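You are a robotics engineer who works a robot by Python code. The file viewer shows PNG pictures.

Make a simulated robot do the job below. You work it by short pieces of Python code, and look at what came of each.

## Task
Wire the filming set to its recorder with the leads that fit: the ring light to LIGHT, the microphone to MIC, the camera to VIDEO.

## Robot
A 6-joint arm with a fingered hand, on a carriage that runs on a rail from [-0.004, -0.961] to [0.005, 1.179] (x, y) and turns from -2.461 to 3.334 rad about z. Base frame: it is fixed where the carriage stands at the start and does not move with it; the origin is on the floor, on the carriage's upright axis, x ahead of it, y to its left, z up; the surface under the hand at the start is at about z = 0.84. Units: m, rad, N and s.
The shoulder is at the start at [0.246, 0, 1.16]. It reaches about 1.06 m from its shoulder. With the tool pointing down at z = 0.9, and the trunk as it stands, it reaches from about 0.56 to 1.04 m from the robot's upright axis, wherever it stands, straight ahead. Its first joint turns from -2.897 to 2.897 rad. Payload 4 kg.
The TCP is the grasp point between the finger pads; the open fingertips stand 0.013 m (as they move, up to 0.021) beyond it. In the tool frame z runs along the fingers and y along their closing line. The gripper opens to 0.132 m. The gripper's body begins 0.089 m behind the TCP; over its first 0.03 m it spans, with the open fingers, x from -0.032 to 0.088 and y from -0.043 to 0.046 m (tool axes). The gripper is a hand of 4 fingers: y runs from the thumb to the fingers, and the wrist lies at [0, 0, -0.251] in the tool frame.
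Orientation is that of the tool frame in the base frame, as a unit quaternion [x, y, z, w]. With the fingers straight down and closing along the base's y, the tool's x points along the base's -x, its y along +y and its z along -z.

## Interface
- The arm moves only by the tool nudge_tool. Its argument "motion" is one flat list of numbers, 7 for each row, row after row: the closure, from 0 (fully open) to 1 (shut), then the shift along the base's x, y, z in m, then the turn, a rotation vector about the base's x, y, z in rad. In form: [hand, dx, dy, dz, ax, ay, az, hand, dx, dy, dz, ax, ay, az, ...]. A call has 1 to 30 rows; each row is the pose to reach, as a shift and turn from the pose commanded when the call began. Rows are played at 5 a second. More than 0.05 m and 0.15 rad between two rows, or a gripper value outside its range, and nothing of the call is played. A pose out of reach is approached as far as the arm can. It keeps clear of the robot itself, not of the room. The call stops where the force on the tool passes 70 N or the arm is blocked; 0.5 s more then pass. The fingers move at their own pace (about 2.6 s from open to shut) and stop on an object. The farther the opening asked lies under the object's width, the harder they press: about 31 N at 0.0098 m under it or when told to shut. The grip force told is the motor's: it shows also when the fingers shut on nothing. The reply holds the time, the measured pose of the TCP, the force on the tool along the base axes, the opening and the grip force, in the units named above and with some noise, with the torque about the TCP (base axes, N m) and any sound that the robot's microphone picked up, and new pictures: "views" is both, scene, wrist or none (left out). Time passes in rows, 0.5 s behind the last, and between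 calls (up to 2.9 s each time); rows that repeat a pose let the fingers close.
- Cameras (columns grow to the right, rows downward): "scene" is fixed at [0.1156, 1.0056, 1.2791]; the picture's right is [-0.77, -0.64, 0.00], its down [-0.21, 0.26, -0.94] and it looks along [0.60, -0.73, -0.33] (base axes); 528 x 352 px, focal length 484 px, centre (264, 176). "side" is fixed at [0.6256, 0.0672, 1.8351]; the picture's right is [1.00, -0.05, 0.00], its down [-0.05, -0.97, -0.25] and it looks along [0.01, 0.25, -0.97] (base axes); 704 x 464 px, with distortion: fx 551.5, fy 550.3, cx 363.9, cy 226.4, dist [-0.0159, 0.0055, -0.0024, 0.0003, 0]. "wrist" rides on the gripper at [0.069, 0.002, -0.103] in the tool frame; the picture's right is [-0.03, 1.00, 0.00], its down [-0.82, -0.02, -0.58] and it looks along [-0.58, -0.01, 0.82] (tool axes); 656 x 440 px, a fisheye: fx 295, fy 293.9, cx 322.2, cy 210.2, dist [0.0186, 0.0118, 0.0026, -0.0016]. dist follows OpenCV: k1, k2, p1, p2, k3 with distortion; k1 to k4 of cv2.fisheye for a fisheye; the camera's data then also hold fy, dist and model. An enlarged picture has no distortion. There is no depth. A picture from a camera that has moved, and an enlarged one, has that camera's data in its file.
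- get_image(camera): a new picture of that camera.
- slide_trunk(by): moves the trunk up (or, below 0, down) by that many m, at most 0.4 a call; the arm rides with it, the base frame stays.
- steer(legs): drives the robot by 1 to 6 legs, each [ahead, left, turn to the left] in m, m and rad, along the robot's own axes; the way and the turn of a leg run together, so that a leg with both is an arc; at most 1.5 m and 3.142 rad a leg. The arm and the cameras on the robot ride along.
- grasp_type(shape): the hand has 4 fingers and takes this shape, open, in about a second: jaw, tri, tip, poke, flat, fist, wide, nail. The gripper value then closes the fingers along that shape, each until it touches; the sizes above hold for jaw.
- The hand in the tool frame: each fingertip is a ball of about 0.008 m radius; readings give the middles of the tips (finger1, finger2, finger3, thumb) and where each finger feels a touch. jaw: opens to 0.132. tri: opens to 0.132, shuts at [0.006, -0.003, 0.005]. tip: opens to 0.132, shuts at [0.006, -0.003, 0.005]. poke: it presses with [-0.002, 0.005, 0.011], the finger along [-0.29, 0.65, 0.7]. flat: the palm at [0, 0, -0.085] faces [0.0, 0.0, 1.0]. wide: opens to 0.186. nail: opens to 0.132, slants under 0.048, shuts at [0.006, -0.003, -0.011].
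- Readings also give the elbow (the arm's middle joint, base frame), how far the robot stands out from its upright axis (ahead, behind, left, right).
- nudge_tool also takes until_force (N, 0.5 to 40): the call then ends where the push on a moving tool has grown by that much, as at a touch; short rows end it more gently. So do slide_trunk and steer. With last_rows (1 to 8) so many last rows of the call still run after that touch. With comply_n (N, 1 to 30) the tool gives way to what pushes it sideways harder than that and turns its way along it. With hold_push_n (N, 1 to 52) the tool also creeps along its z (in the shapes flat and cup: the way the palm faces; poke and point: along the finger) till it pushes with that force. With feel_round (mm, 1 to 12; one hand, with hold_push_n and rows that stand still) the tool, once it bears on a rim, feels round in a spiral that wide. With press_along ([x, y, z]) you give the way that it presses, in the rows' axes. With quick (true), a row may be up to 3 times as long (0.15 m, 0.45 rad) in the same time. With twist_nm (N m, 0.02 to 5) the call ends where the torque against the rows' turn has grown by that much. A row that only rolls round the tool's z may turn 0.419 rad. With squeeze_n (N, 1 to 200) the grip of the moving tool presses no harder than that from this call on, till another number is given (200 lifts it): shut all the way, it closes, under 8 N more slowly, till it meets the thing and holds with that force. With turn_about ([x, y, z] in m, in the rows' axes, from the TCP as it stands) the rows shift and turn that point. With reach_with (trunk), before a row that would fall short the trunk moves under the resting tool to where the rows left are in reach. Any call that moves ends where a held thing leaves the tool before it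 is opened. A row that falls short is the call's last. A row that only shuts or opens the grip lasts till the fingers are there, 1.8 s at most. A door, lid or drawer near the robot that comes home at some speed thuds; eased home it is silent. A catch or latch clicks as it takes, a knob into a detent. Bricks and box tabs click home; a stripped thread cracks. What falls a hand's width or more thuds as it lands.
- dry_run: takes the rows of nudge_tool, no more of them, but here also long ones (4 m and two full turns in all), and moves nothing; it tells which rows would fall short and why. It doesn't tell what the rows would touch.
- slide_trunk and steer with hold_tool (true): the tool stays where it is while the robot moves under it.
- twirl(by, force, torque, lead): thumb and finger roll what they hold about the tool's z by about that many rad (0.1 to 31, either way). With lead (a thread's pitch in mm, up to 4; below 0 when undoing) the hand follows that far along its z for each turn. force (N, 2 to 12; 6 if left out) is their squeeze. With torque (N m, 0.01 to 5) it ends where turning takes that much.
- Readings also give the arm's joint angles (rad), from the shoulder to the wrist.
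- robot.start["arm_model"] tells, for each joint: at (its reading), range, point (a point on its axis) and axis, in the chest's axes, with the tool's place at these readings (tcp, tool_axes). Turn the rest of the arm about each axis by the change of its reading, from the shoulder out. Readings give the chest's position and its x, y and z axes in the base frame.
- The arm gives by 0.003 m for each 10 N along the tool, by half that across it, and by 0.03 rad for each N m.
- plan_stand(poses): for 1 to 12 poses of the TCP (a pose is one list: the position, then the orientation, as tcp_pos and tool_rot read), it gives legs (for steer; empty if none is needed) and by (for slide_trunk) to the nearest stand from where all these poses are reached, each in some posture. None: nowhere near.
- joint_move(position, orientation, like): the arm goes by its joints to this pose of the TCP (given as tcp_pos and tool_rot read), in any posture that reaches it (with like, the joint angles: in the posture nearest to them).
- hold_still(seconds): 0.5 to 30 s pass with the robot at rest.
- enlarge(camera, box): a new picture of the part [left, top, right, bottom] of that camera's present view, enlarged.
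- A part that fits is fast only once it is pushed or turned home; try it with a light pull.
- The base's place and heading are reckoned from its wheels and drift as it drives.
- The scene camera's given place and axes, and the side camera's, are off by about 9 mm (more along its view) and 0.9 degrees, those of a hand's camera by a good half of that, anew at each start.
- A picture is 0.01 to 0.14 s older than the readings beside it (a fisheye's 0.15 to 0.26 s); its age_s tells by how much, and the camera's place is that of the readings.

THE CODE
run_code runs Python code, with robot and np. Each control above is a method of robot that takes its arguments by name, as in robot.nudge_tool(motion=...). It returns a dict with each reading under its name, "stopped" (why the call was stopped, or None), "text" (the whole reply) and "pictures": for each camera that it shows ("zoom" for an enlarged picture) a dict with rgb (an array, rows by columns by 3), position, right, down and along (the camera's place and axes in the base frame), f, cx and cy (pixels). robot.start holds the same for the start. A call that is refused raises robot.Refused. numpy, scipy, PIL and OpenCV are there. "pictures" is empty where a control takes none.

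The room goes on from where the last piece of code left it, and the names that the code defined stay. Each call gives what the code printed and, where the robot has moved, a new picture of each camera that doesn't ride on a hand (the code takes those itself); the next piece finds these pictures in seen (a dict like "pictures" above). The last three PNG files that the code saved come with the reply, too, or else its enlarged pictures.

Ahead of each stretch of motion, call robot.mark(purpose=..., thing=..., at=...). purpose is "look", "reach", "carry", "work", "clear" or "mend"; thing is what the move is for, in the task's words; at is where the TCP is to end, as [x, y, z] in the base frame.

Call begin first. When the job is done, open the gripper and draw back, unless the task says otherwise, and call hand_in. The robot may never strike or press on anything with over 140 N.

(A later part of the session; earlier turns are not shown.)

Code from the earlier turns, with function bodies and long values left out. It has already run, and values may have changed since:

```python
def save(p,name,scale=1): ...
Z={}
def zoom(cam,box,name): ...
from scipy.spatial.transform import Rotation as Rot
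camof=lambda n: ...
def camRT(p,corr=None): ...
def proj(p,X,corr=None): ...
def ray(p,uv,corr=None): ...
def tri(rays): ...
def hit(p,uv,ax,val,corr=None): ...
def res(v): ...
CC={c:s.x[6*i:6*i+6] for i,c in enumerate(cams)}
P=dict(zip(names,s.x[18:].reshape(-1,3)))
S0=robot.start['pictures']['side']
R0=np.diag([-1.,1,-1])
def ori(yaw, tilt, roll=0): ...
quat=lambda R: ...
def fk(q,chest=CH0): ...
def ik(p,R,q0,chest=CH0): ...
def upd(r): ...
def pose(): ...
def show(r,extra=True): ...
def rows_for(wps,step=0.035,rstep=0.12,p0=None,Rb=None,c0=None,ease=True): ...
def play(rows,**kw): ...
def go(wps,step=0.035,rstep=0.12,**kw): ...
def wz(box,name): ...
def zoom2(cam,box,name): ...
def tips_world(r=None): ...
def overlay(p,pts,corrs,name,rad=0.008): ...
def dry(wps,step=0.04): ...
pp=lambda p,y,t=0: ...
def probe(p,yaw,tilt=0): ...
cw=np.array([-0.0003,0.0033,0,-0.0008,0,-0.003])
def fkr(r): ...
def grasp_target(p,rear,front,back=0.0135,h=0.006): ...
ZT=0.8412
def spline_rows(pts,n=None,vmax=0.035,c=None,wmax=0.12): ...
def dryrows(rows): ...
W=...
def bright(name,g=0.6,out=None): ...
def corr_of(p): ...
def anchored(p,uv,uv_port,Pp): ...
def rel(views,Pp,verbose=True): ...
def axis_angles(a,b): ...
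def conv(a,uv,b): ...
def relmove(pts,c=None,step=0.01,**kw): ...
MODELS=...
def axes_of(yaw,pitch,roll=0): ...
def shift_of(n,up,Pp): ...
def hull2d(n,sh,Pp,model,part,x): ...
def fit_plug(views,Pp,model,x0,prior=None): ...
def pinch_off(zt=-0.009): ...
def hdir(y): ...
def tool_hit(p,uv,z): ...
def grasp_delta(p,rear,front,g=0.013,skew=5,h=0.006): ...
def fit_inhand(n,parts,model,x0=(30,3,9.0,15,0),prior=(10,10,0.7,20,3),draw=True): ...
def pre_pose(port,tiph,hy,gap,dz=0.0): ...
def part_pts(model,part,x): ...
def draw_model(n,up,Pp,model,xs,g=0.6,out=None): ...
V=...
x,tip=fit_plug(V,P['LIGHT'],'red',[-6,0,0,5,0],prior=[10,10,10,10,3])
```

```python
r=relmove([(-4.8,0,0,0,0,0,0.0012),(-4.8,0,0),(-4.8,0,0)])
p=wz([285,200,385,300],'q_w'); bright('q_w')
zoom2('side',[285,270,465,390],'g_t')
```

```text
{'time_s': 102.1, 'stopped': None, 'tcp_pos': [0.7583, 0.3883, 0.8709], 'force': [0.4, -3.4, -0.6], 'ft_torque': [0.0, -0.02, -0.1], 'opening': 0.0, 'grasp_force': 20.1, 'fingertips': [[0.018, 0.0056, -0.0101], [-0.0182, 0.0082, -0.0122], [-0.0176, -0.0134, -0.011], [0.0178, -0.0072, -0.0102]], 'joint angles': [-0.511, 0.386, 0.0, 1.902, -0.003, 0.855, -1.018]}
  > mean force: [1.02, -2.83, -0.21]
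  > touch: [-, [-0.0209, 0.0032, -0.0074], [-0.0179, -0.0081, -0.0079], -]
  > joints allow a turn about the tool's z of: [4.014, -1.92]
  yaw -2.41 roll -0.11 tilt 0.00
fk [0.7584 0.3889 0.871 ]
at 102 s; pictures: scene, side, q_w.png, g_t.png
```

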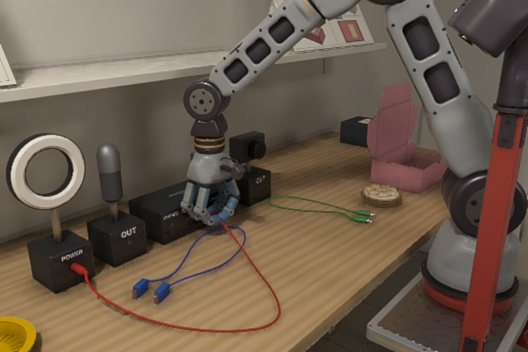

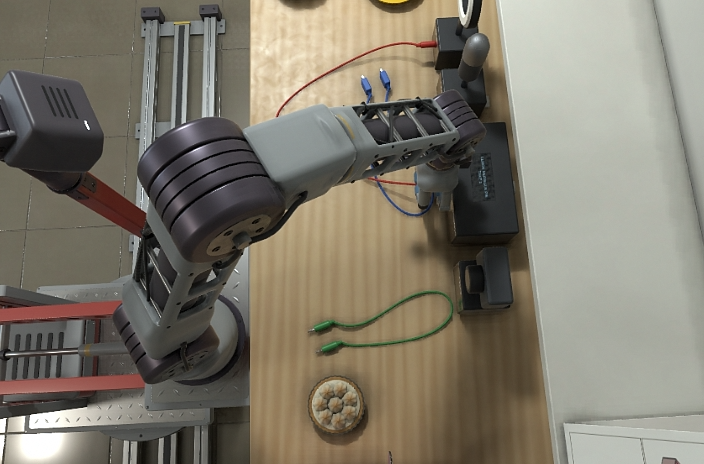

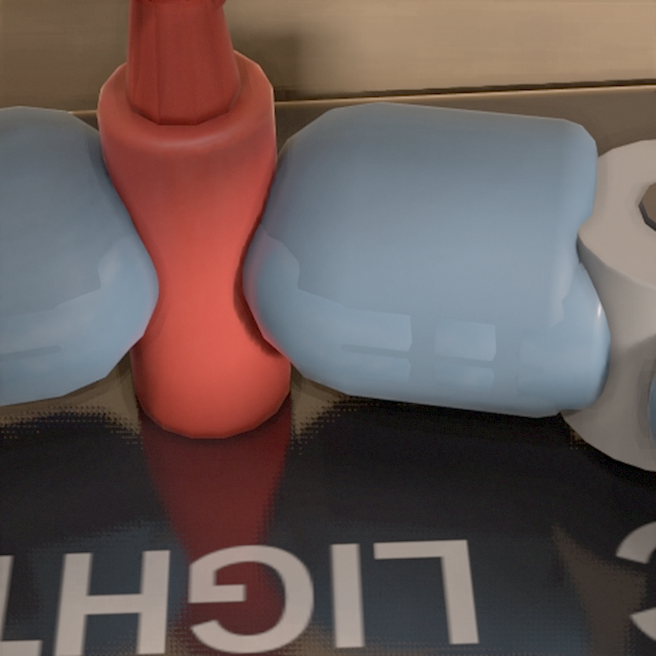

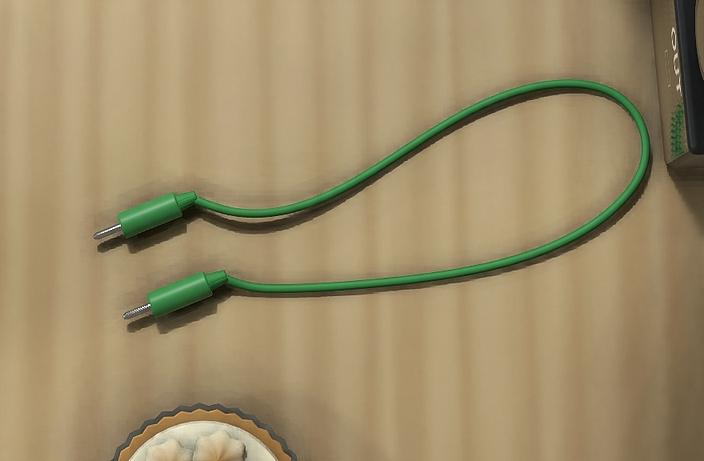

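```python
print(robot.plan_stand(poses=[pp([0.578,0.13,0.836],196),pp([0.585,0.10,0.85],199),pp([0.57,0.18,0.85],199),pp([0.762,0.566,0.87],0),pp([0.762,0.427,0.87],0),pp([0.67,0.58,0.836],109),pp([0.762,0.2,0.87],0)])['text'])
for ch in ([0.246,0.145,1.16],[0.316,0.36,0.961],[0.29,0.25,1.06]):
    print(ch)
    for p_,y_,j7 in [([0.578,0.13,0.836],196,1.3),([0.57,0.18,0.85],199,1.3),([0.762,0.566,0.87],0,-1),([0.762,0.427,0.87],0,-1),([0.67,0.58,0.836],109,-2.5),([0.762,0.2,0.87],0,-1)]:
        q,e=ik(np.array(p_),ori(y_,0),[-0.2,0.4,0,2.1,0,0.6,j7],np.array(ch)); print('  ',p_,q.round(2),round(e,4))
zoom2('scene',[345,170,420,220],'pie_s'); zoom2('side',[290,350,410,440],'pie_t')
# finger envelope from the knuckle dots seen in the wrist picture (side faces at tool x = +0.028)
p=Z['g_w']; p0,Rb=p['tcp']
def tool_plane(p,uv,xv):
    p0,Rb=p['tcp']; t,d=ray(p,uv,cw); t=Rb.T@(t-p0); d=Rb.T@d; return t+d*(xv-t[0])/d[0]
Wn=dict(W); Wn['tcp']=Z['p1_w']['tcp']
for nm,uv in dict(dist=(590,224),mid=(718,283),distL=(355,232)).items(): print(nm,tool_plane(Wn,np.array(uv)/1.5,0.028))
```

```text
legs: []
by: -0.1
[0.246, 0.145, 1.16]
   [0.578, 0.13, 0.836] [ 0.05  0.68  0.    2.48 -0.   -0.02  1.25] 0.0
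   [0.57, 0.18, 0.85] [-0.11  0.64  0.    2.5   0.02  0.    1.33] 0.0
   [0.762, 0.566, 0.87] [-0.68  0.98  0.    1.39  0.    0.77 -0.89] 0.0
   [0.762, 0.427, 0.87] [-0.5   0.85  0.    1.7   0.    0.59 -1.07] 0.0
   [0.67, 0.58, 0.836] [-0.8   0.94  0.    1.62  0.    0.59 -2.68] 0.0
   [0.762, 0.2, 0.87] [-0.11  0.75  0.    1.94  0.    0.45 -1.46] 0.0
[0.316, 0.36, 0.961]
   [0.578, 0.13, 0.836] [0.72 0.15 0.   2.39 0.   0.6  0.57] 0.0
   [0.57, 0.18, 0.85] [0.62 0.04 0.   2.47 0.   0.63 0.62] 0.0
   [0.762, 0.566, 0.87] [-0.43  0.36  0.    1.95  0.    0.83 -1.14] 0.0
   [0.762, 0.427, 0.87] [-0.15  0.28  0.    2.07  0.    0.79 -1.42] 0.0
   [0.67, 0.58, 0.836] [-0.56  0.27  0.    2.2   0.    0.67 -2.92] 0.0
   [0.762, 0.2, 0.87] [ 0.34  0.32  0.    2.    0.    0.81 -1.92] 0.0
[0.29, 0.25, 1.06]
   [0.578, 0.13, 0.836] [0.4  0.36 0.   2.55 0.   0.24 0.9 ] 0.0
   [0.57, 0.18, 0.85] [0.25 0.28 0.   2.61 0.   0.25 0.99] 0.0
   [0.762, 0.566, 0.87] [-0.59  0.65  0.    1.76  0.    0.73 -0.98] 0.0
   [0.762, 0.427, 0.87] [-0.36  0.54  0.    1.98  0.    0.62 -1.21] 0.0
   [0.67, 0.58, 0.836] [-0.71  0.6   0.    1.99  0.    0.55 -2.76] 0.0
   [0.762, 0.2, 0.87] [ 0.11  0.49  0.    2.07  0.    0.58 -1.68] 0.0
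dist [ 0.028   0.0244 -0.0155]
mid [ 0.028   0.0441 -0.0411]
distL [ 0.028  -0.0283 -0.0169]
at 102 s; pictures: scene, side, pie_s.png, pie_t.png
```

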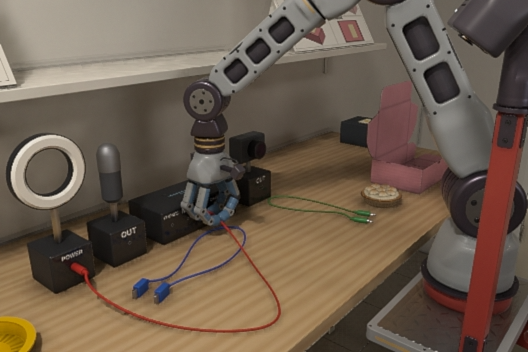

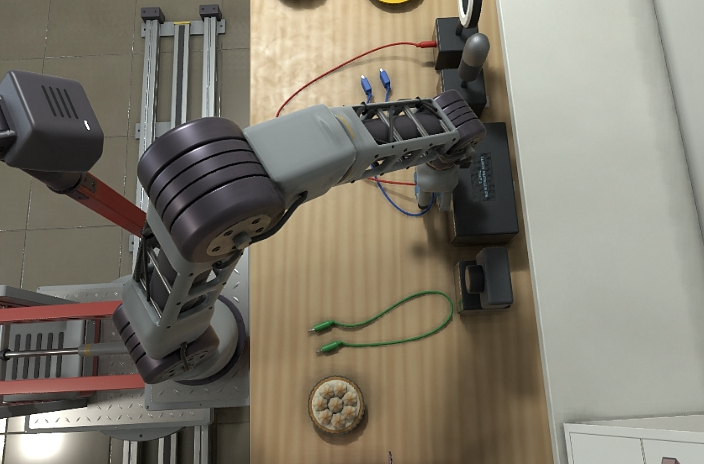

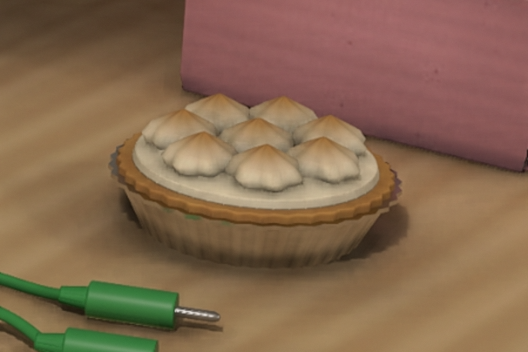

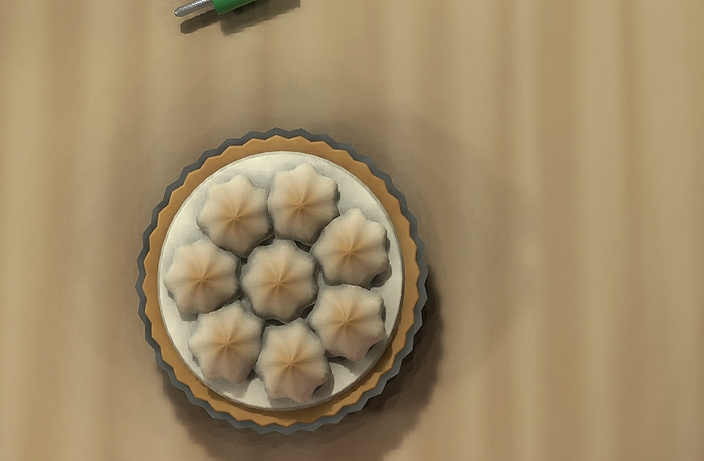

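```python
r=relmove([(-1.0,-0.8,0),(-1.0,-0.8,0),(-1.0,-0.8,0)])
p=wz([285,200,385,300],'q_w'); bright('q_w')
pc=hit(Z['pie_t'],(283,280),2,ZT+0.024,CC['side']); pr=np.linalg.norm(hit(Z['pie_t'],(283,128),2,ZT+0.024,CC['side'])-pc); print('pie',pc,pr,tri([ray(Z['pie_t'],(280,282),CC['side']),ray(Z['pie_s'],(257,119),CC['scene'])]))
```

```text
{'time_s': 102.8, 'stopped': None, 'tcp_pos': [0.7577, 0.3886, 0.8697], 'force': [1.4, -0.1, -0.5], 'ft_torque': [0.02, 0.03, -0.04], 'opening': 0.0, 'grasp_force': 20.4, 'fingertips': [[0.018, 0.0056, -0.0101], [-0.0182, 0.0082, -0.0122], [-0.0176, -0.0134, -0.011], [0.0178, -0.0072, -0.0102]], 'joint angles': [-0.51, 0.386, 0.0, 1.902, -0.002, 0.855, -1.021]}
  > mean force: [2.08, -0.27, -0.72]
  > touch: [-, [-0.0219, 0.0032, -0.0069], [-0.018, -0.008, -0.0079], -]
  > joints allow a turn about the tool's z of: [4.014, -1.92]
  yaw -2.41 roll -0.11 tilt 0.00
fk [0.7584 0.389  0.8709]
pie [0.5722 0.0146 0.8652] 0.04799084313372115 [0.572  0.0149 0.8807]
at 103 s; pictures: scene, side, q_w.png
```

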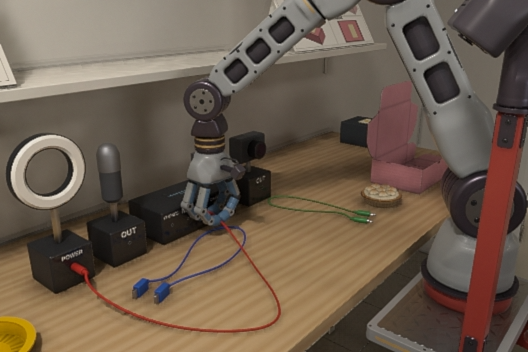

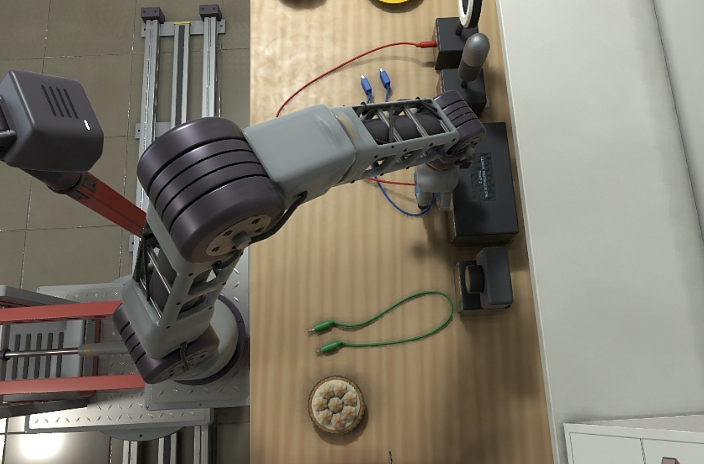

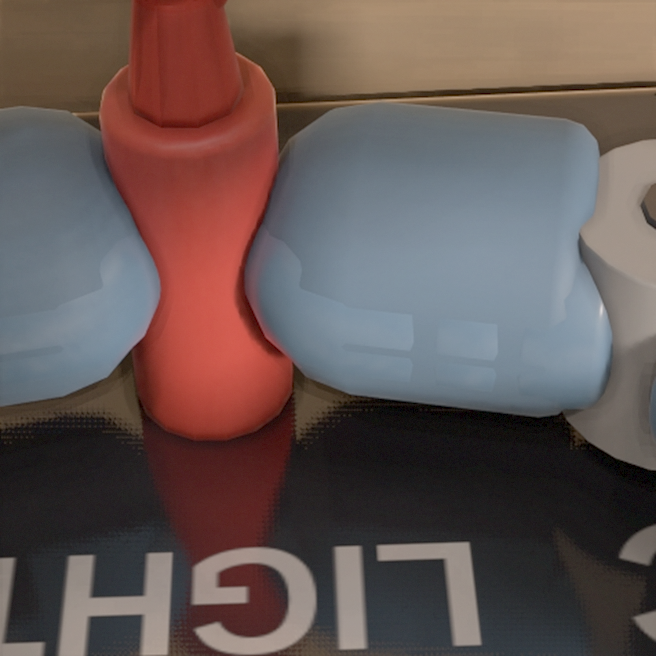

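```python
robot.mark(purpose='clear',thing='ring light lead (red), second plug',at=[0.69,0.385,0.94])
r=play([[0.82,0.0006,0,0,0,0,0]]*3)
p0,_=pose()
r=play(spline_rows([(p0[0]-0.005,p0[1],0.90,-3,0,0,0.8),(0.68,0.385,0.935,-40,0,0,0.6)],vmax=0.03))
gd=(P['gB_tip']-P['gB_tail']); gd/=np.linalg.norm(gd); gy=np.degrees(np.arctan2(gd[1],gd[0])); gs=hdir(gy-90); print(gy,gs)
G0=P['gB_tail']+gd*(0.009+0.0135)   # TCP station for a sweep: the pairs straddle the body
hov=G0+gs*0.060+[0,0.002,0]
robot.mark(purpose='reach',thing='microphone lead (green): make room beside the first plug',at=[float(hov[0]),float(hov[1]),0.852])
r=upd(robot.steer(legs=[[0,-0.225,0]])); show(r); print(r['chest position'],r['robot x, y, heading'])
rows=spline_rows([(0.60,0.165,0.915,-110,0,0,0.5),(hov[0],hov[1],0.876,gy,0,0,0.5)],vmax=0.03); rows+=[rows[-1]]; print(len(rows))
if dryrows(rows):
    r=play(rows); print(fkr(r)[0])
    r=robot.get_image(camera='wrist'); W=r['pictures']['wrist']; W['tcp']=pose(); W['cam']='wrist'; save(W,'w.png',1.5)
    p=wz([330,120,510,300],'g_w')
```

```text
{'time_s': 104.2, 'stopped': None, 'tcp_pos': [0.7577, 0.3885, 0.8697], 'force': [0.3, -0.5, 0.5], 'ft_torque': [-0.02, 0.0, -0.04], 'opening': 0.0245, 'grasp_force': 0.0, 'fingertips': [[0.0181, 0.0196, -0.0114], [-0.0174, 0.02, -0.0105], [-0.0181, -0.0213, -0.0107], [0.0182, -0.0198, -0.0114]], 'joint angles': [-0.51, 0.386, 0.0, 1.902, -0.002, 0.855, -1.021]}
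  > mean force: [0.61, 0.01, -0.45]
  > joints allow a turn about the tool's z of: [4.014, -1.92]
  yaw -2.29 roll -0.23 tilt -0.11
{'time_s': 106.6, 'stopped': None, 'tcp_pos': [0.6807, 0.3857, 0.9353], 'force': [-0.7, 0.3, -0.2], 'ft_torque': [-0.02, 0.0, 0.0], 'opening': 0.0512, 'grasp_force': 0.0, 'fingertips': [[0.0174, 0.0339, -0.0061], [-0.018, 0.0342, -0.0074], [-0.0184, -0.0337, -0.008], [0.017, -0.0346, -0.008]], 'joint angles': [-0.585, 0.159, 0.0, 2.033, 0.005, 0.941, -0.293]}
  > joints allow a turn about the tool's z of: [3.316, -2.618]
  yaw -39.88 roll 0.58 tilt -0.09
-161.52887824456496 [-0.3168  0.9485  0.    ]
{'time_s': 108.5, 'stopped': None, 'tcp_pos': [0.6807, 0.1625, 0.9369], 'force': [-0.2, 0.3, -0.9], 'ft_torque': [0.01, -0.04, -0.02], 'opening': 0.0514, 'grasp_force': 0.1, 'fingertips': [[0.0174, 0.0339, -0.0061], [-0.018, 0.0342, -0.0074], [-0.0184, -0.0337, -0.008], [0.017, -0.0346, -0.008]], 'joint angles': [-0.586, 0.159, 0.0, 2.033, 0.005, 0.941, -0.295]}
  yaw -39.77 roll 0.58 tilt -0.09
[0.315, -0.0809, 0.9614] [-0.0008, -0.0836, -0.004]
22
every row is in reach
{'time_s': 112.9, 'stopped': None, 'tcp_pos': [0.5454, 0.168, 0.8759], 'force': [0.2, -0.3, -0.4], 'ft_torque': [0.01, -0.01, -0.01], 'opening': 0.0643, 'grasp_force': 0.2, 'fingertips': [[0.0179, 0.0399, 0.0015], [-0.0175, 0.04, 0.0015], [-0.0177, -0.0417, -0.0003], [0.0183, -0.0413, 0.0006]], 'joint angles': [-0.834, 0.049, 0.0, 2.374, -0.007, 0.717, 2.086]}
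  > joints allow a turn about the tool's z of: [0.873, -5.061]
  yaw -161.47 roll 0.15 tilt -0.21
[0.5454 0.1689 0.8751]
at 113 s; pictures: scene, side, w.png, g_w.png
```

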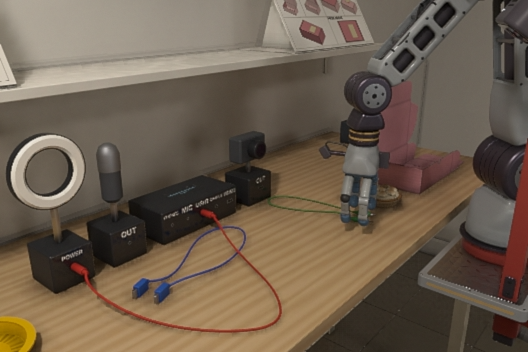

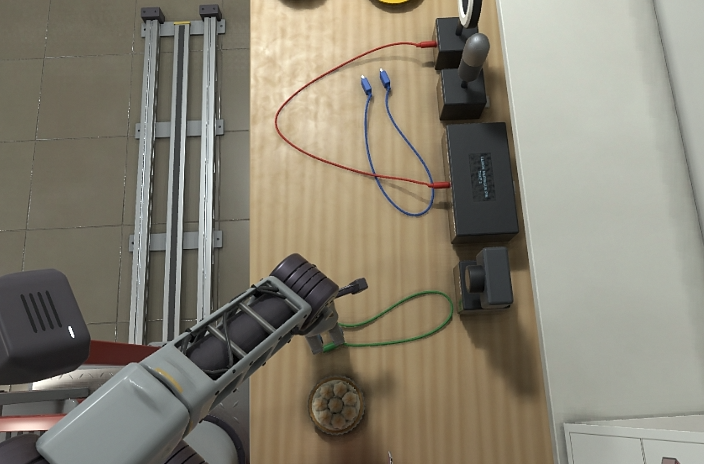

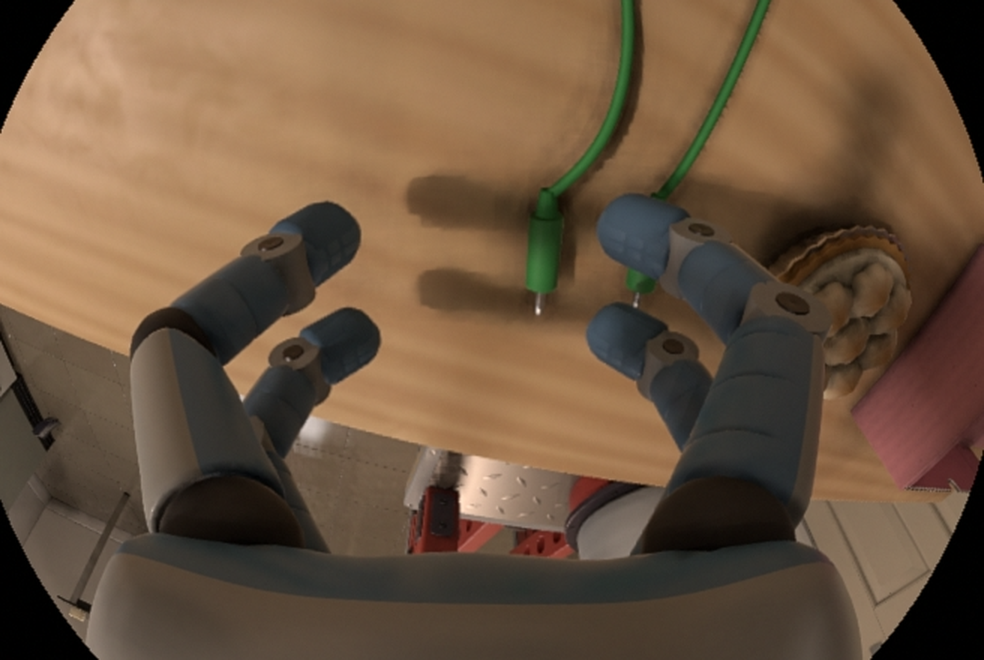

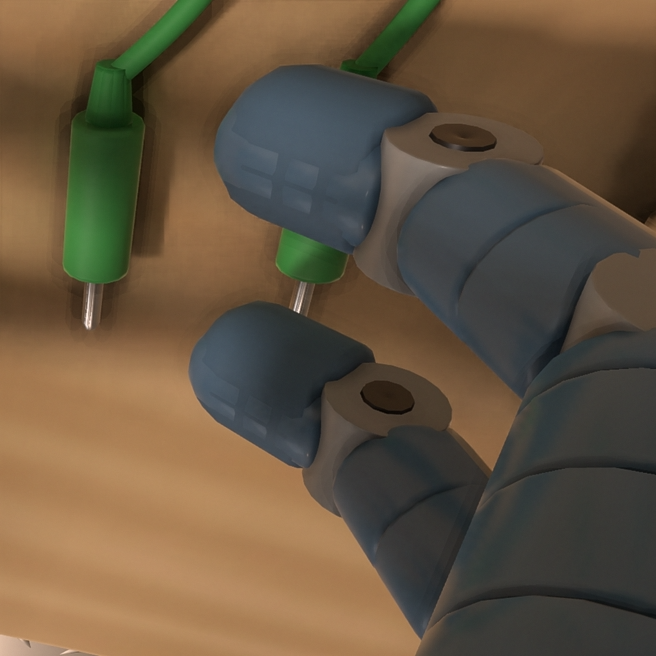

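```python
def hand_hit(p,uv,z):
    p0,Rb=p['tcp']; H=Rb@R0.T; return 1000*H.T@(hit(p,uv,2,z,cw)-p0)
for nm,uv in dict(Atail=(109,68),Arear=(108,122),Afront=(96,268),Atip=(89,326),Bfront=(311,268),Btail=(360,68)).items(): print(nm,hand_hit(p,uv,ZT+.006).round(1),hit(p,uv,2,ZT+.006,cw))
print('pie edge',hand_hit(W,(775/1.5,275/1.5),ZT+.024))
def hand_rows(pts,step=0.006):
    """pts: (ahead mm, left mm, z absolute mm, closure[,step]) in the hand's heading frame"""
    p0,Rb=pose(); y0=Rot.from_matrix(Rb@R0.T).as_euler('ZXY',degrees=True)[0]; f=hdir(y0); l=hdir(y0+90)
    wps=[]
    for q in pts:
        t=p0+f*q[0]/1000+l*q[1]/1000; t[2]=q[2]/1000; wps.append((t,Rb,q[3],q[4] if len(q)>4 else step))
    return rows_for(wps)
dryrows(hand_rows([(0,0,853,.5,.02),(0,-48,853,.5,.02),(0,-48,868,.5,.02),(0,36,868,.5,.02),(0,36,853,.5,.02),(0,20,853,.5,.02),(-20,45,836,.8,.02)]))
```

```text
Atail [-18.1  19.2 -28.8] [0.5688 0.1555 0.8472]
Arear [ -9.4  19.6 -28.8] [0.5607 0.1524 0.8472]
Afront [ 17.5  19.1 -28.7] [0.535  0.1443 0.8472]
Atip [ 29.9  18.4 -28.6] [0.523  0.141  0.8472]
Bfront [ 18.5  56.8 -28.8] [0.546  0.1082 0.8472]
Btail [-17.1  57.5 -28.9] [0.58   0.1189 0.8472]
pie edge [  2.5959 100.6782 -10.9542]
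every row is in reach
at 113 s; pictures: scene, side
```

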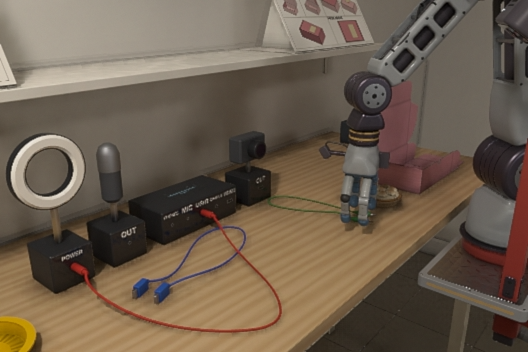

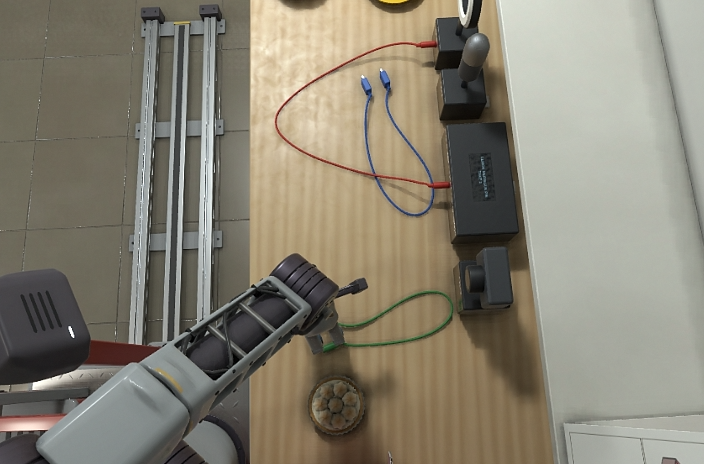

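```python
rows=hand_rows([(3.5,-3,862,.5,.007),(3.5,-3,852,.5,.005),(3.5,-55,852,.5,.007),(3.5,-52,860,.5,.008),(3.5,-40,870,.5,.015),(3.5,25,870,.5,.018),(3.5,33.5,867,.5,.005)]); rows+=[rows[-1]]; print(len(rows))
r=play(rows); print(fkr(r)[0])
r=robot.get_image(camera='wrist'); W=r['pictures']['wrist']; W['tcp']=pose(); W['cam']='wrist'; save(W,'w.png',1.5)
```

```text
24
{'time_s': 118.7, 'stopped': None, 'tcp_pos': [0.5533, 0.1355, 0.8669], 'force': [0.7, -0.6, -0.6], 'ft_torque': [-0.02, 0.0, 0.01], 'opening': 0.0643, 'grasp_force': 0.1, 'fingertips': [[0.0179, 0.0399, 0.0015], [-0.0175, 0.04, 0.0015], [-0.0177, -0.0417, -0.0003], [0.0183, -0.0413, 0.0006]], 'joint angles': [-0.747, 0.028, 0.0, 2.428, -0.007, 0.682, 1.997]}
  > joints allow a turn about the tool's z of: [1.047, -4.887]
  yaw -161.36 roll 0.13 tilt -0.09
[0.5536 0.1366 0.8672]
at 119 s; pictures: scene, side, w.png
```

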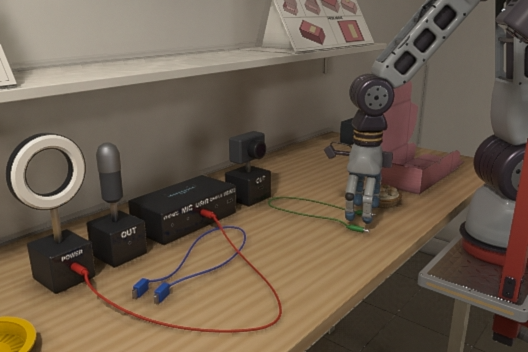

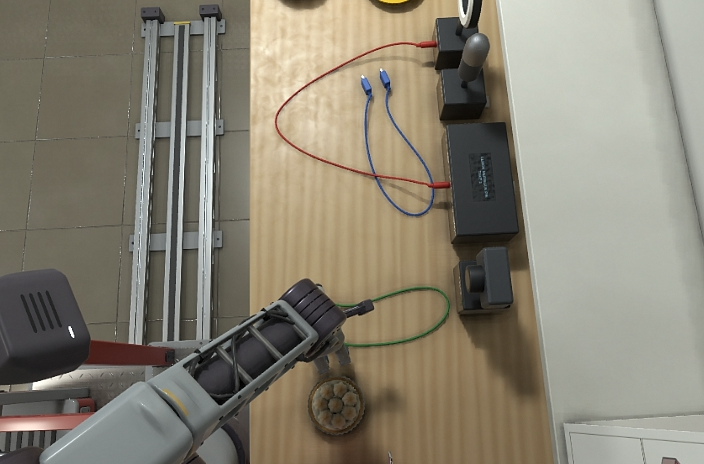

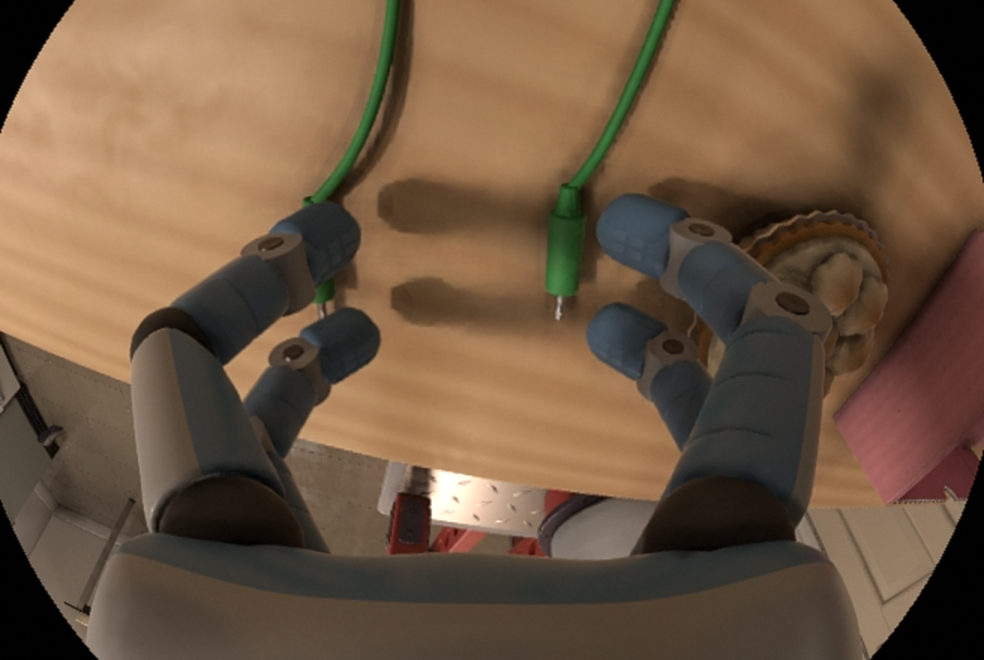

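```python
H={}
for nm,uv,h in [('Brear',(567,214),.006),('Bfront',(561,286),.006),('Atail',(310,200),.006),('Afront',(323,294),.006),('pie',(688,330),.024)]: H[nm]=hand_hit(W,np.array(uv)/1.5,ZT+h); print(nm,H[nm].round(1))
bl=(H['Brear'][1]+H['Bfront'][1])/2; sh=bl+15.5-40; fin=bl-20.5; print(sh,fin)
if H['Atail'][1]<sh-41-12 and H['pie'][1]>bl+15.5+22:
    ah=H['Bfront'][0]-29.5
    rows=hand_rows([(0,sh,859,.5,.005),(0,sh,852,.5,.004),(0,sh-24,852,.5,.006),(0,sh-21,859,.5,.007),(ah/2,(sh-21+fin)/2,868,.65,.008),(ah,fin,868,.8,.008),(ah,fin,858,.8,.002)]); rows+=[rows[-1]]*2; print(len(rows))
    if dryrows(rows):
        r=play(rows); print(fkr(r)[0])
        r=robot.get_image(camera='wrist'); W=r['pictures']['wrist']; W['tcp']=pose(); W['cam']='wrist'; save(W,'w.png',1.5)
        p=wz([245,110,405,270],'g_w')
```

```text
Brear [-15.4  24.3 -19.8]
Bfront [ 10.8  24.1 -19.7]
Atail [-23.4 -55.6 -19.6]
Afront [ 11.7 -58.5 -19.5]
pie [17.2 65.2 -1.8]
-0.3134293517270521 3.686570648272948
22
every row is in reach
{'time_s': 123.4, 'stopped': None, 'tcp_pos': [0.571, 0.1388, 0.8577], 'force': [0.3, 0.2, -0.3], 'ft_torque': [0.0, 0.02, 0.01], 'opening': 0.026, 'grasp_force': 0.2, 'fingertips': [[0.0184, 0.0209, -0.0111], [-0.0181, 0.0212, -0.01], [-0.0179, -0.021, -0.0113], [0.0186, -0.0221, -0.0112]], 'joint angles': [-0.716, 0.08, 0.0, 2.398, -0.007, 0.661, 1.965]}
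  > mean force: [0.1, 0.24, 0.06]
  > joints allow a turn about the tool's z of: [1.047, -4.887]
  yaw -161.36 roll 0.13 tilt -0.09
[0.5722 0.1395 0.8581]
at 123 s; pictures: scene, side, w.png, g_w.png
```

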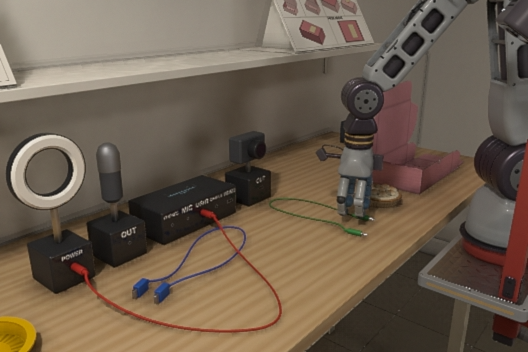

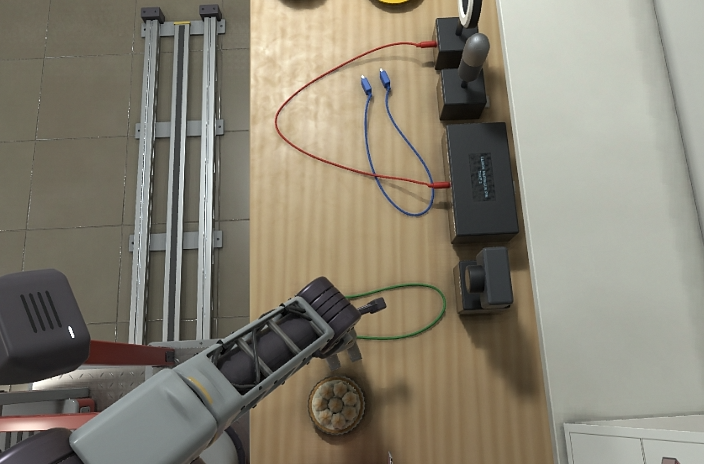

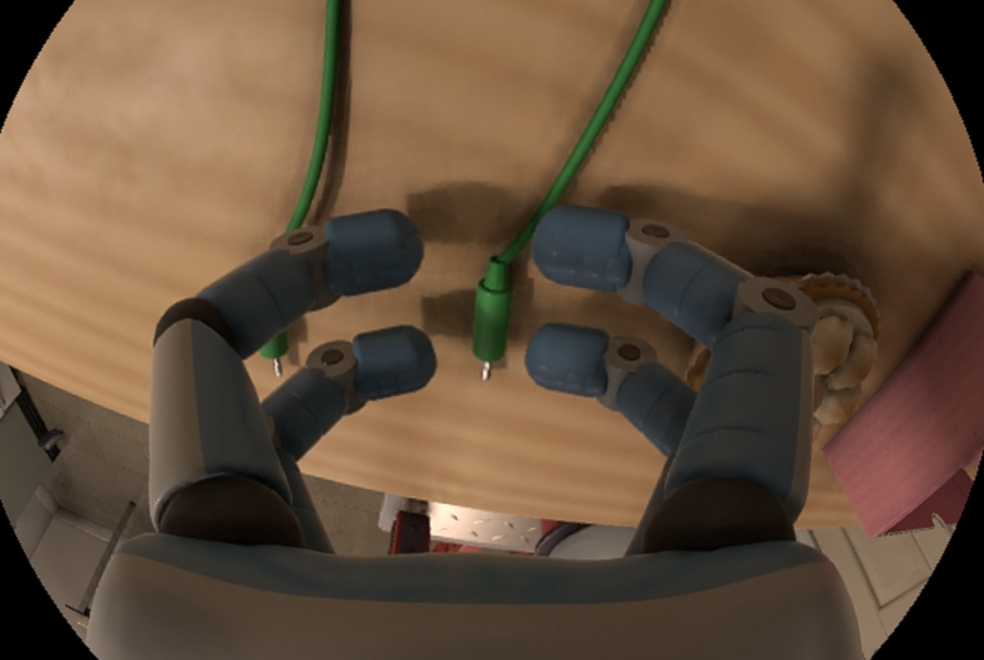

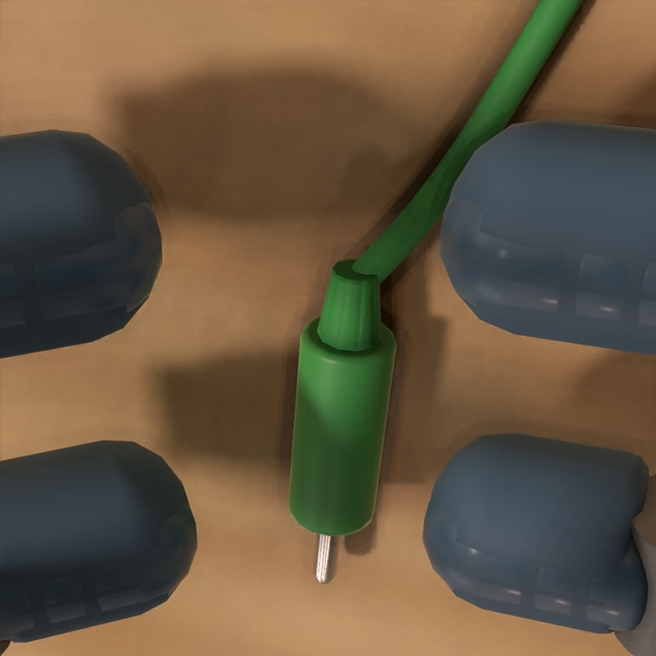

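```python
dl,dy=grasp_delta(p,(348,341),(331,512),g=0.013,skew=3)
pe=hit(W,(688/1.5,375/1.5),2,ZT+.024,cw); print('pie edge',pe)
pcen=pc+(hit(W,(688/1.5,375/1.5),2,ZT+.024,cw)-pc)*0  # fixed-camera centre
off=np.array([-0.005,0.001,0]); pcen=pc+off; print('edge dist from centre',np.linalg.norm((pe-pcen)[:2]))
p0,Rb=pose(); Rn=Rot.from_euler('z',dy,degrees=True).as_matrix()@Rb; T=p0+dl/1000; T[2]=0.8375
chain=np.array([[0,0.021,-0.011],[0,0.039,-0.0165],[0,0.056,-0.042],[0,0.03,-0.085]])
for xx in(-0.018,0.018):
    pts=np.concatenate([np.linspace(chain[i],chain[i+1],8) for i in range(3)])+[xx,0,0]; Wp=T+pts@Rn.T
    rr=np.linalg.norm((Wp-pcen)[:,:2],axis=1); h=Wp[:,2]-ZT
    print('clear mm',(1000*np.minimum(np.hypot(np.maximum(rr-0.049,0),np.maximum(h-0.026,0)),np.hypot(np.maximum(rr-0.036,0),np.maximum(h-0.039,0))).min()-10).round(1))
z0=p0[2]*1000
r=relmove([(dl[0],dl[1],850-z0,0,0,dy,0.003),(dl[0],dl[1],844-z0,0,0,dy,0.004),(dl[0],dl[1],833-z0,0,0,dy,0.002)],until_force=3)
p=wz([245,130,405,290],'g_w')
zoom2('scene',[330,170,420,240],'s')
```

```text
rear [0.5657 0.1352 0.8472] front [0.5396 0.129  0.8472] len 26.8 yaw -166.7 delta [-1.0535 -3.584 ] -8.36179645571724
pie edge [0.5632 0.068  0.8652]
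edge dist from centre 0.052589106960863614
clear mm 7.4
clear mm 18.2
{'time_s': 126.1, 'stopped': "stopped in row 11: the force on the tool changed by as much as was asked; the commanded pose now lies on the row's line, as far along as the tool got", 'tcp_pos': [0.5696, 0.1358, 0.8361], 'force': [0.1, 0.1, 1.8], 'ft_torque': [0.04, 0.03, -0.02], 'opening': 0.0267, 'grasp_force': 0.0, 'fingertips': [[0.0184, 0.0209, -0.0111], [-0.0181, 0.0212, -0.01], [-0.0179, -0.021, -0.0113], [0.018, -0.0206, -0.0114]], 'joint angles': [-0.71, 0.12, 0.0, 2.428, -0.005, 0.593, 2.11]}
  > touch: [-, -, [-0.0188, -0.0171, -0.0027], [0.018, -0.0212, -0.0037]]
  > joints allow a turn about the tool's z of: [0.873, -5.061]
  > stopped in row 11: the force on the tool changed by as much as was asked; the commanded pose now lies on the row's line, as far along as the tool got
  yaw -170.13 roll 0.12 tilt -0.10
fk [0.5706 0.136  0.8371]
at 126 s; pictures: scene, side, g_w.png, s.png
```

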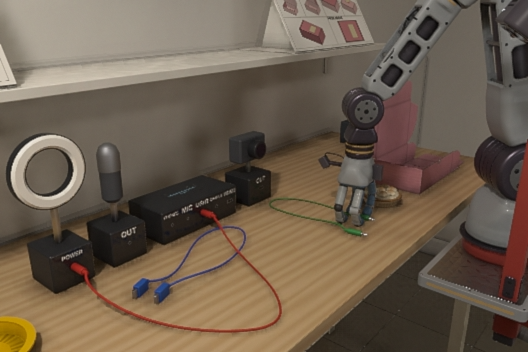

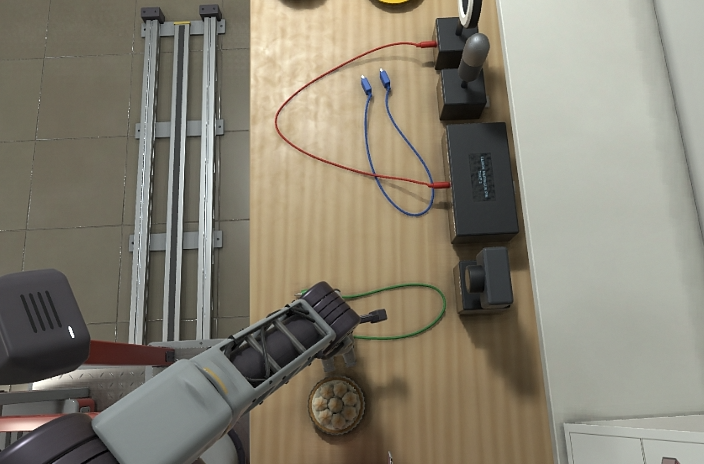

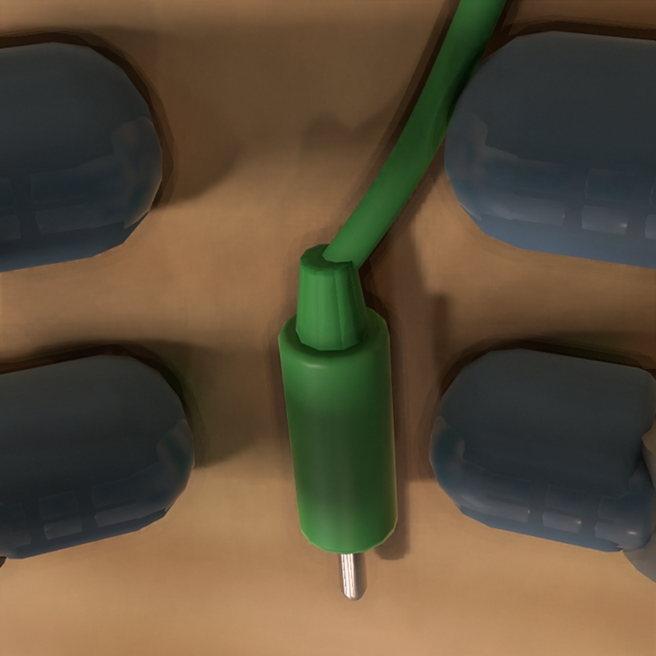

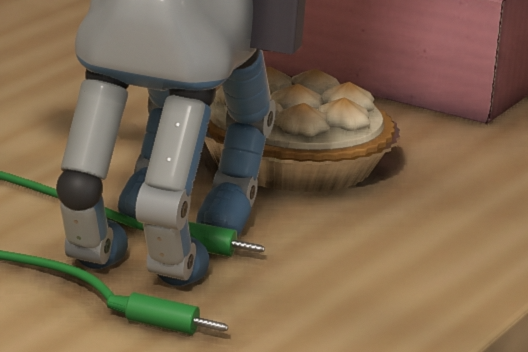

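```python
r=play([[1.0,0,0,0,0,0,0]]*7,squeeze_n=6,hold_push_n=3)
p=wz([245,130,405,290],'g_w')
if r['grasp_force']>3:
    robot.mark(purpose='carry',thing='microphone lead (green), first plug to the microphone OUT',at=[0.735,0.566,0.872])
    r=play([[1.0,0,y,z,0,0,0] for y,z in ((0,0.003),(0,0.008),(0.001,0.016),(0.003,0.024),(0.006,0.032),(0.01,0.04))],squeeze_n=6)
    p=wz([265,160,385,290],'g2_w')
```

```text
{'time_s': 128.3, 'stopped': None, 'tcp_pos': [0.5694, 0.136, 0.8363], 'force': [-0.7, 0.0, 4.1], 'ft_torque': [-0.03, -0.02, -0.01], 'opening': 0.0022, 'grasp_force': 6.7, 'fingertips': [[0.018, 0.007, -0.01], [-0.0178, 0.0109, -0.0109], [-0.0184, -0.0121, -0.0111], [0.0179, -0.0077, -0.0104]], 'joint angles': [-0.712, 0.119, 0.0, 2.428, -0.007, 0.595, 2.114]}
  > mean force: [-0.12, -0.68, 3.65]
  > touch: [[0.0176, 0.0059, -0.0029], [-0.02, 0.0061, -0.0105], [-0.0166, -0.0063, -0.0102], [0.0181, -0.0083, -0.003]]
  > joints allow a turn about the tool's z of: [0.873, -5.061]
  yaw -170.13 roll 0.25 tilt -0.21
{'time_s': 131.0, 'stopped': None, 'tcp_pos': [0.5695, 0.1448, 0.8768], 'force': [-0.6, 0.2, -0.9], 'ft_torque': [0.01, 0.0, -0.03], 'opening': 0.0019, 'grasp_force': 6.7, 'fingertips': [[0.018, 0.007, -0.01], [-0.0178, 0.0109, -0.0109], [-0.0184, -0.0121, -0.0111], [0.0179, -0.0077, -0.0104]], 'joint angles': [-0.735, 0.049, 0.0, 2.368, -0.005, 0.724, 2.133]}
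  > touch: [-, [-0.02, 0.0054, -0.0103], [-0.0171, -0.0069, -0.0092], -]
  > joints allow a turn about the tool's z of: [0.873, -5.061]
  yaw -170.02 roll 0.24 tilt -0.09
at 131 s; pictures: scene, side, g_w.png, g2_w.png
```

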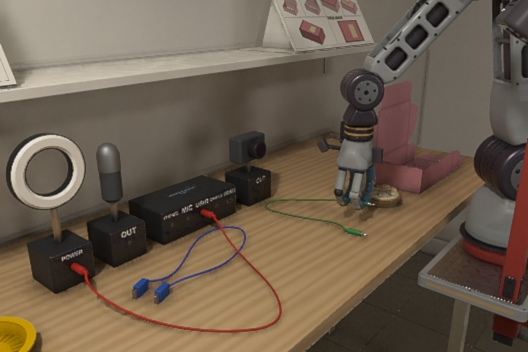

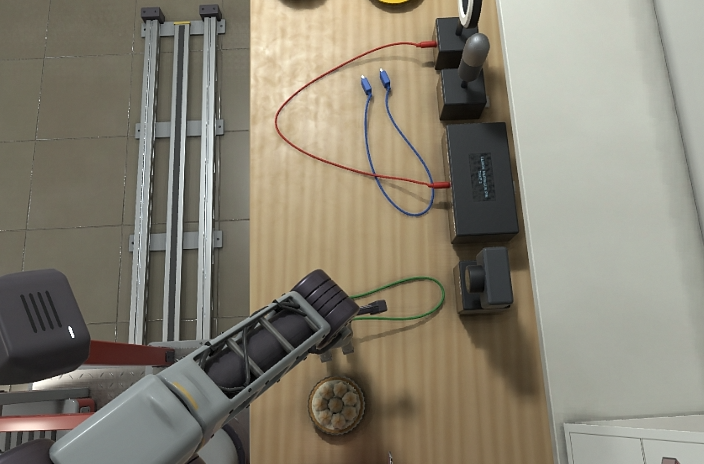

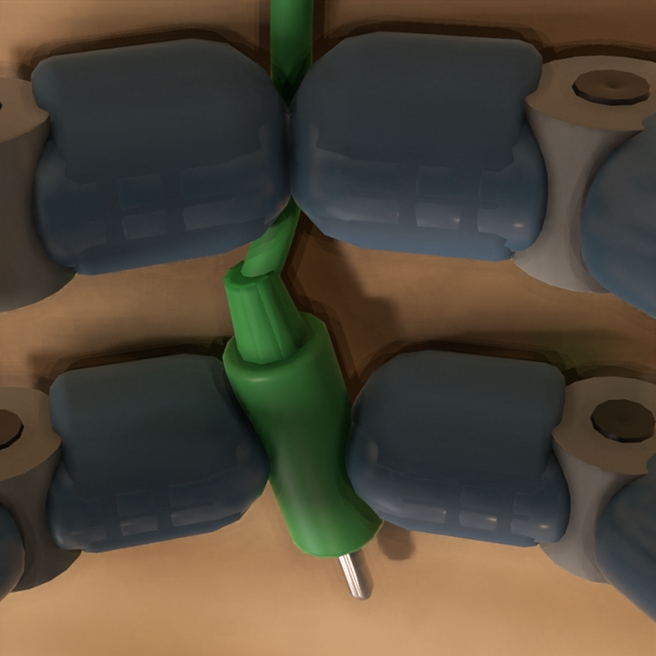

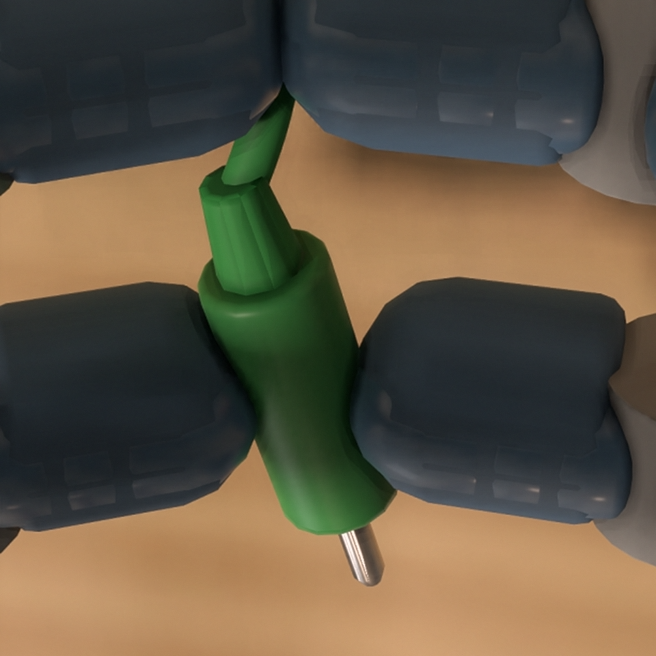

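```python
MODELS['green']=dict(body=[(-27.3,5.3),(-26.7,5.95),(-0.6,5.95),(0,5.3)],pin=[(0,1.55),(12.6,1.55),(14.0,0.7)],relief=[(-36.3,2.8),(-27.3,4.0)])
xh,tiph=fit_inhand('g2_w',dict(body=[(198,285),(210,325),(332,262),(355,335),(303,230),(270,475),(294,524),(335,534),(375,517),(395,494)],pin=[(342,538),(371,528),(370,587),(383,570),(356,575)],relief=[(200,188),(270,184)]),'green')
hy=-xh[3]+1
T=pre_pose(P['micOUT']+[0.000,0.003,0],tiph,hy,0.012); print(T,hy)
r=upd(robot.steer(legs=[[0,0.08,0]])); show(r); print(r['chest position'])
rows=spline_rows([(0.595,0.28,0.96,-130,0,0,1),(0.635,0.40,1.0,-70,0,0,1),(0.67,0.52,0.96,-25,0,0,1),(0.71,T[1],0.885,hy,0,0,1),(T[0]-0.006,T[1],T[2]+0.0005,hy,0,0,1),(T[0],T[1],T[2],hy,0,0,1)],vmax=0.028,n=28)
rows+=[rows[-1]]*2; print(len(rows))
if abs(xh[3]-13)<4 and r['stopped'] is None and dryrows(rows):
    r=play(rows); print(fkr(r)[0])
    p=wz([295,220,385,310],'q_w'); bright('q_w')
    uv=proj(S0,P['micOUT']+[-0.02,0,0],CC['side']); zoom2('side',[uv[0]-21,uv[1]-14,uv[0]+21,uv[1]+14],'q_t')
```

```text
in hand: front [32.   1.2  6.8] angles [13.3 -1.5] tip [45.6  4.5  6.4] res [-0.3 -1.6 -1.8 -2.   2.4 -2.   0.1  1.7  0.1 -0.4 -0.5 -0.5 -0.6 -2.9 -0.9 -0.7 -0.5  0.3 -0.3 -4.7 -0.1 -0.8]
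[0.7341 0.5714 0.8726] -12.320878684795389
{'time_s': 134.4, 'stopped': None, 'tcp_pos': [0.5706, 0.2218, 0.8761], 'force': [0.4, -0.2, 0.3], 'ft_torque': [0.02, 0.05, -0.01], 'opening': 0.0018, 'grasp_force': 5.8, 'fingertips': [[0.018, 0.007, -0.01], [-0.0178, 0.0109, -0.0109], [-0.0184, -0.0121, -0.0111], [0.0179, -0.0077, -0.0104]], 'joint angles': [-0.735, 0.051, 0.0, 2.368, -0.005, 0.724, 2.133]}
  > touch: [-, [-0.0198, 0.006, -0.0106], [-0.0173, -0.0068, -0.0103], -]
  yaw -170.13 roll 0.24 tilt -0.09
[0.3156, -0.004, 0.9614]
30
every row is in reach
{'time_s': 140.6, 'stopped': None, 'tcp_pos': [0.7334, 0.5709, 0.872], 'force': [-0.8, -0.6, -0.3], 'ft_torque': [-0.03, 0.02, 0.0], 'opening': 0.0018, 'grasp_force': 5.9, 'fingertips': [[0.018, 0.007, -0.01], [-0.0178, 0.0109, -0.0109], [-0.0184, -0.0121, -0.0111], [0.0179, -0.0077, -0.0104]], 'joint angles': [-0.946, 0.843, 0.0, 1.077, 0.002, 1.222, -0.414]}
  > mean force: [-0.34, -0.54, -0.34]
  > touch: [-, [-0.0193, 0.0057, -0.0105], [-0.0168, -0.0068, -0.0098], -]
  > joints allow a turn about the tool's z of: [3.316, -2.443]
  yaw -12.40 roll 0.09 tilt -0.24
[0.7327 0.5707 0.8713]
at 141 s; pictures: scene, side, g2_w_o.png, q_w.png, q_t.png
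```

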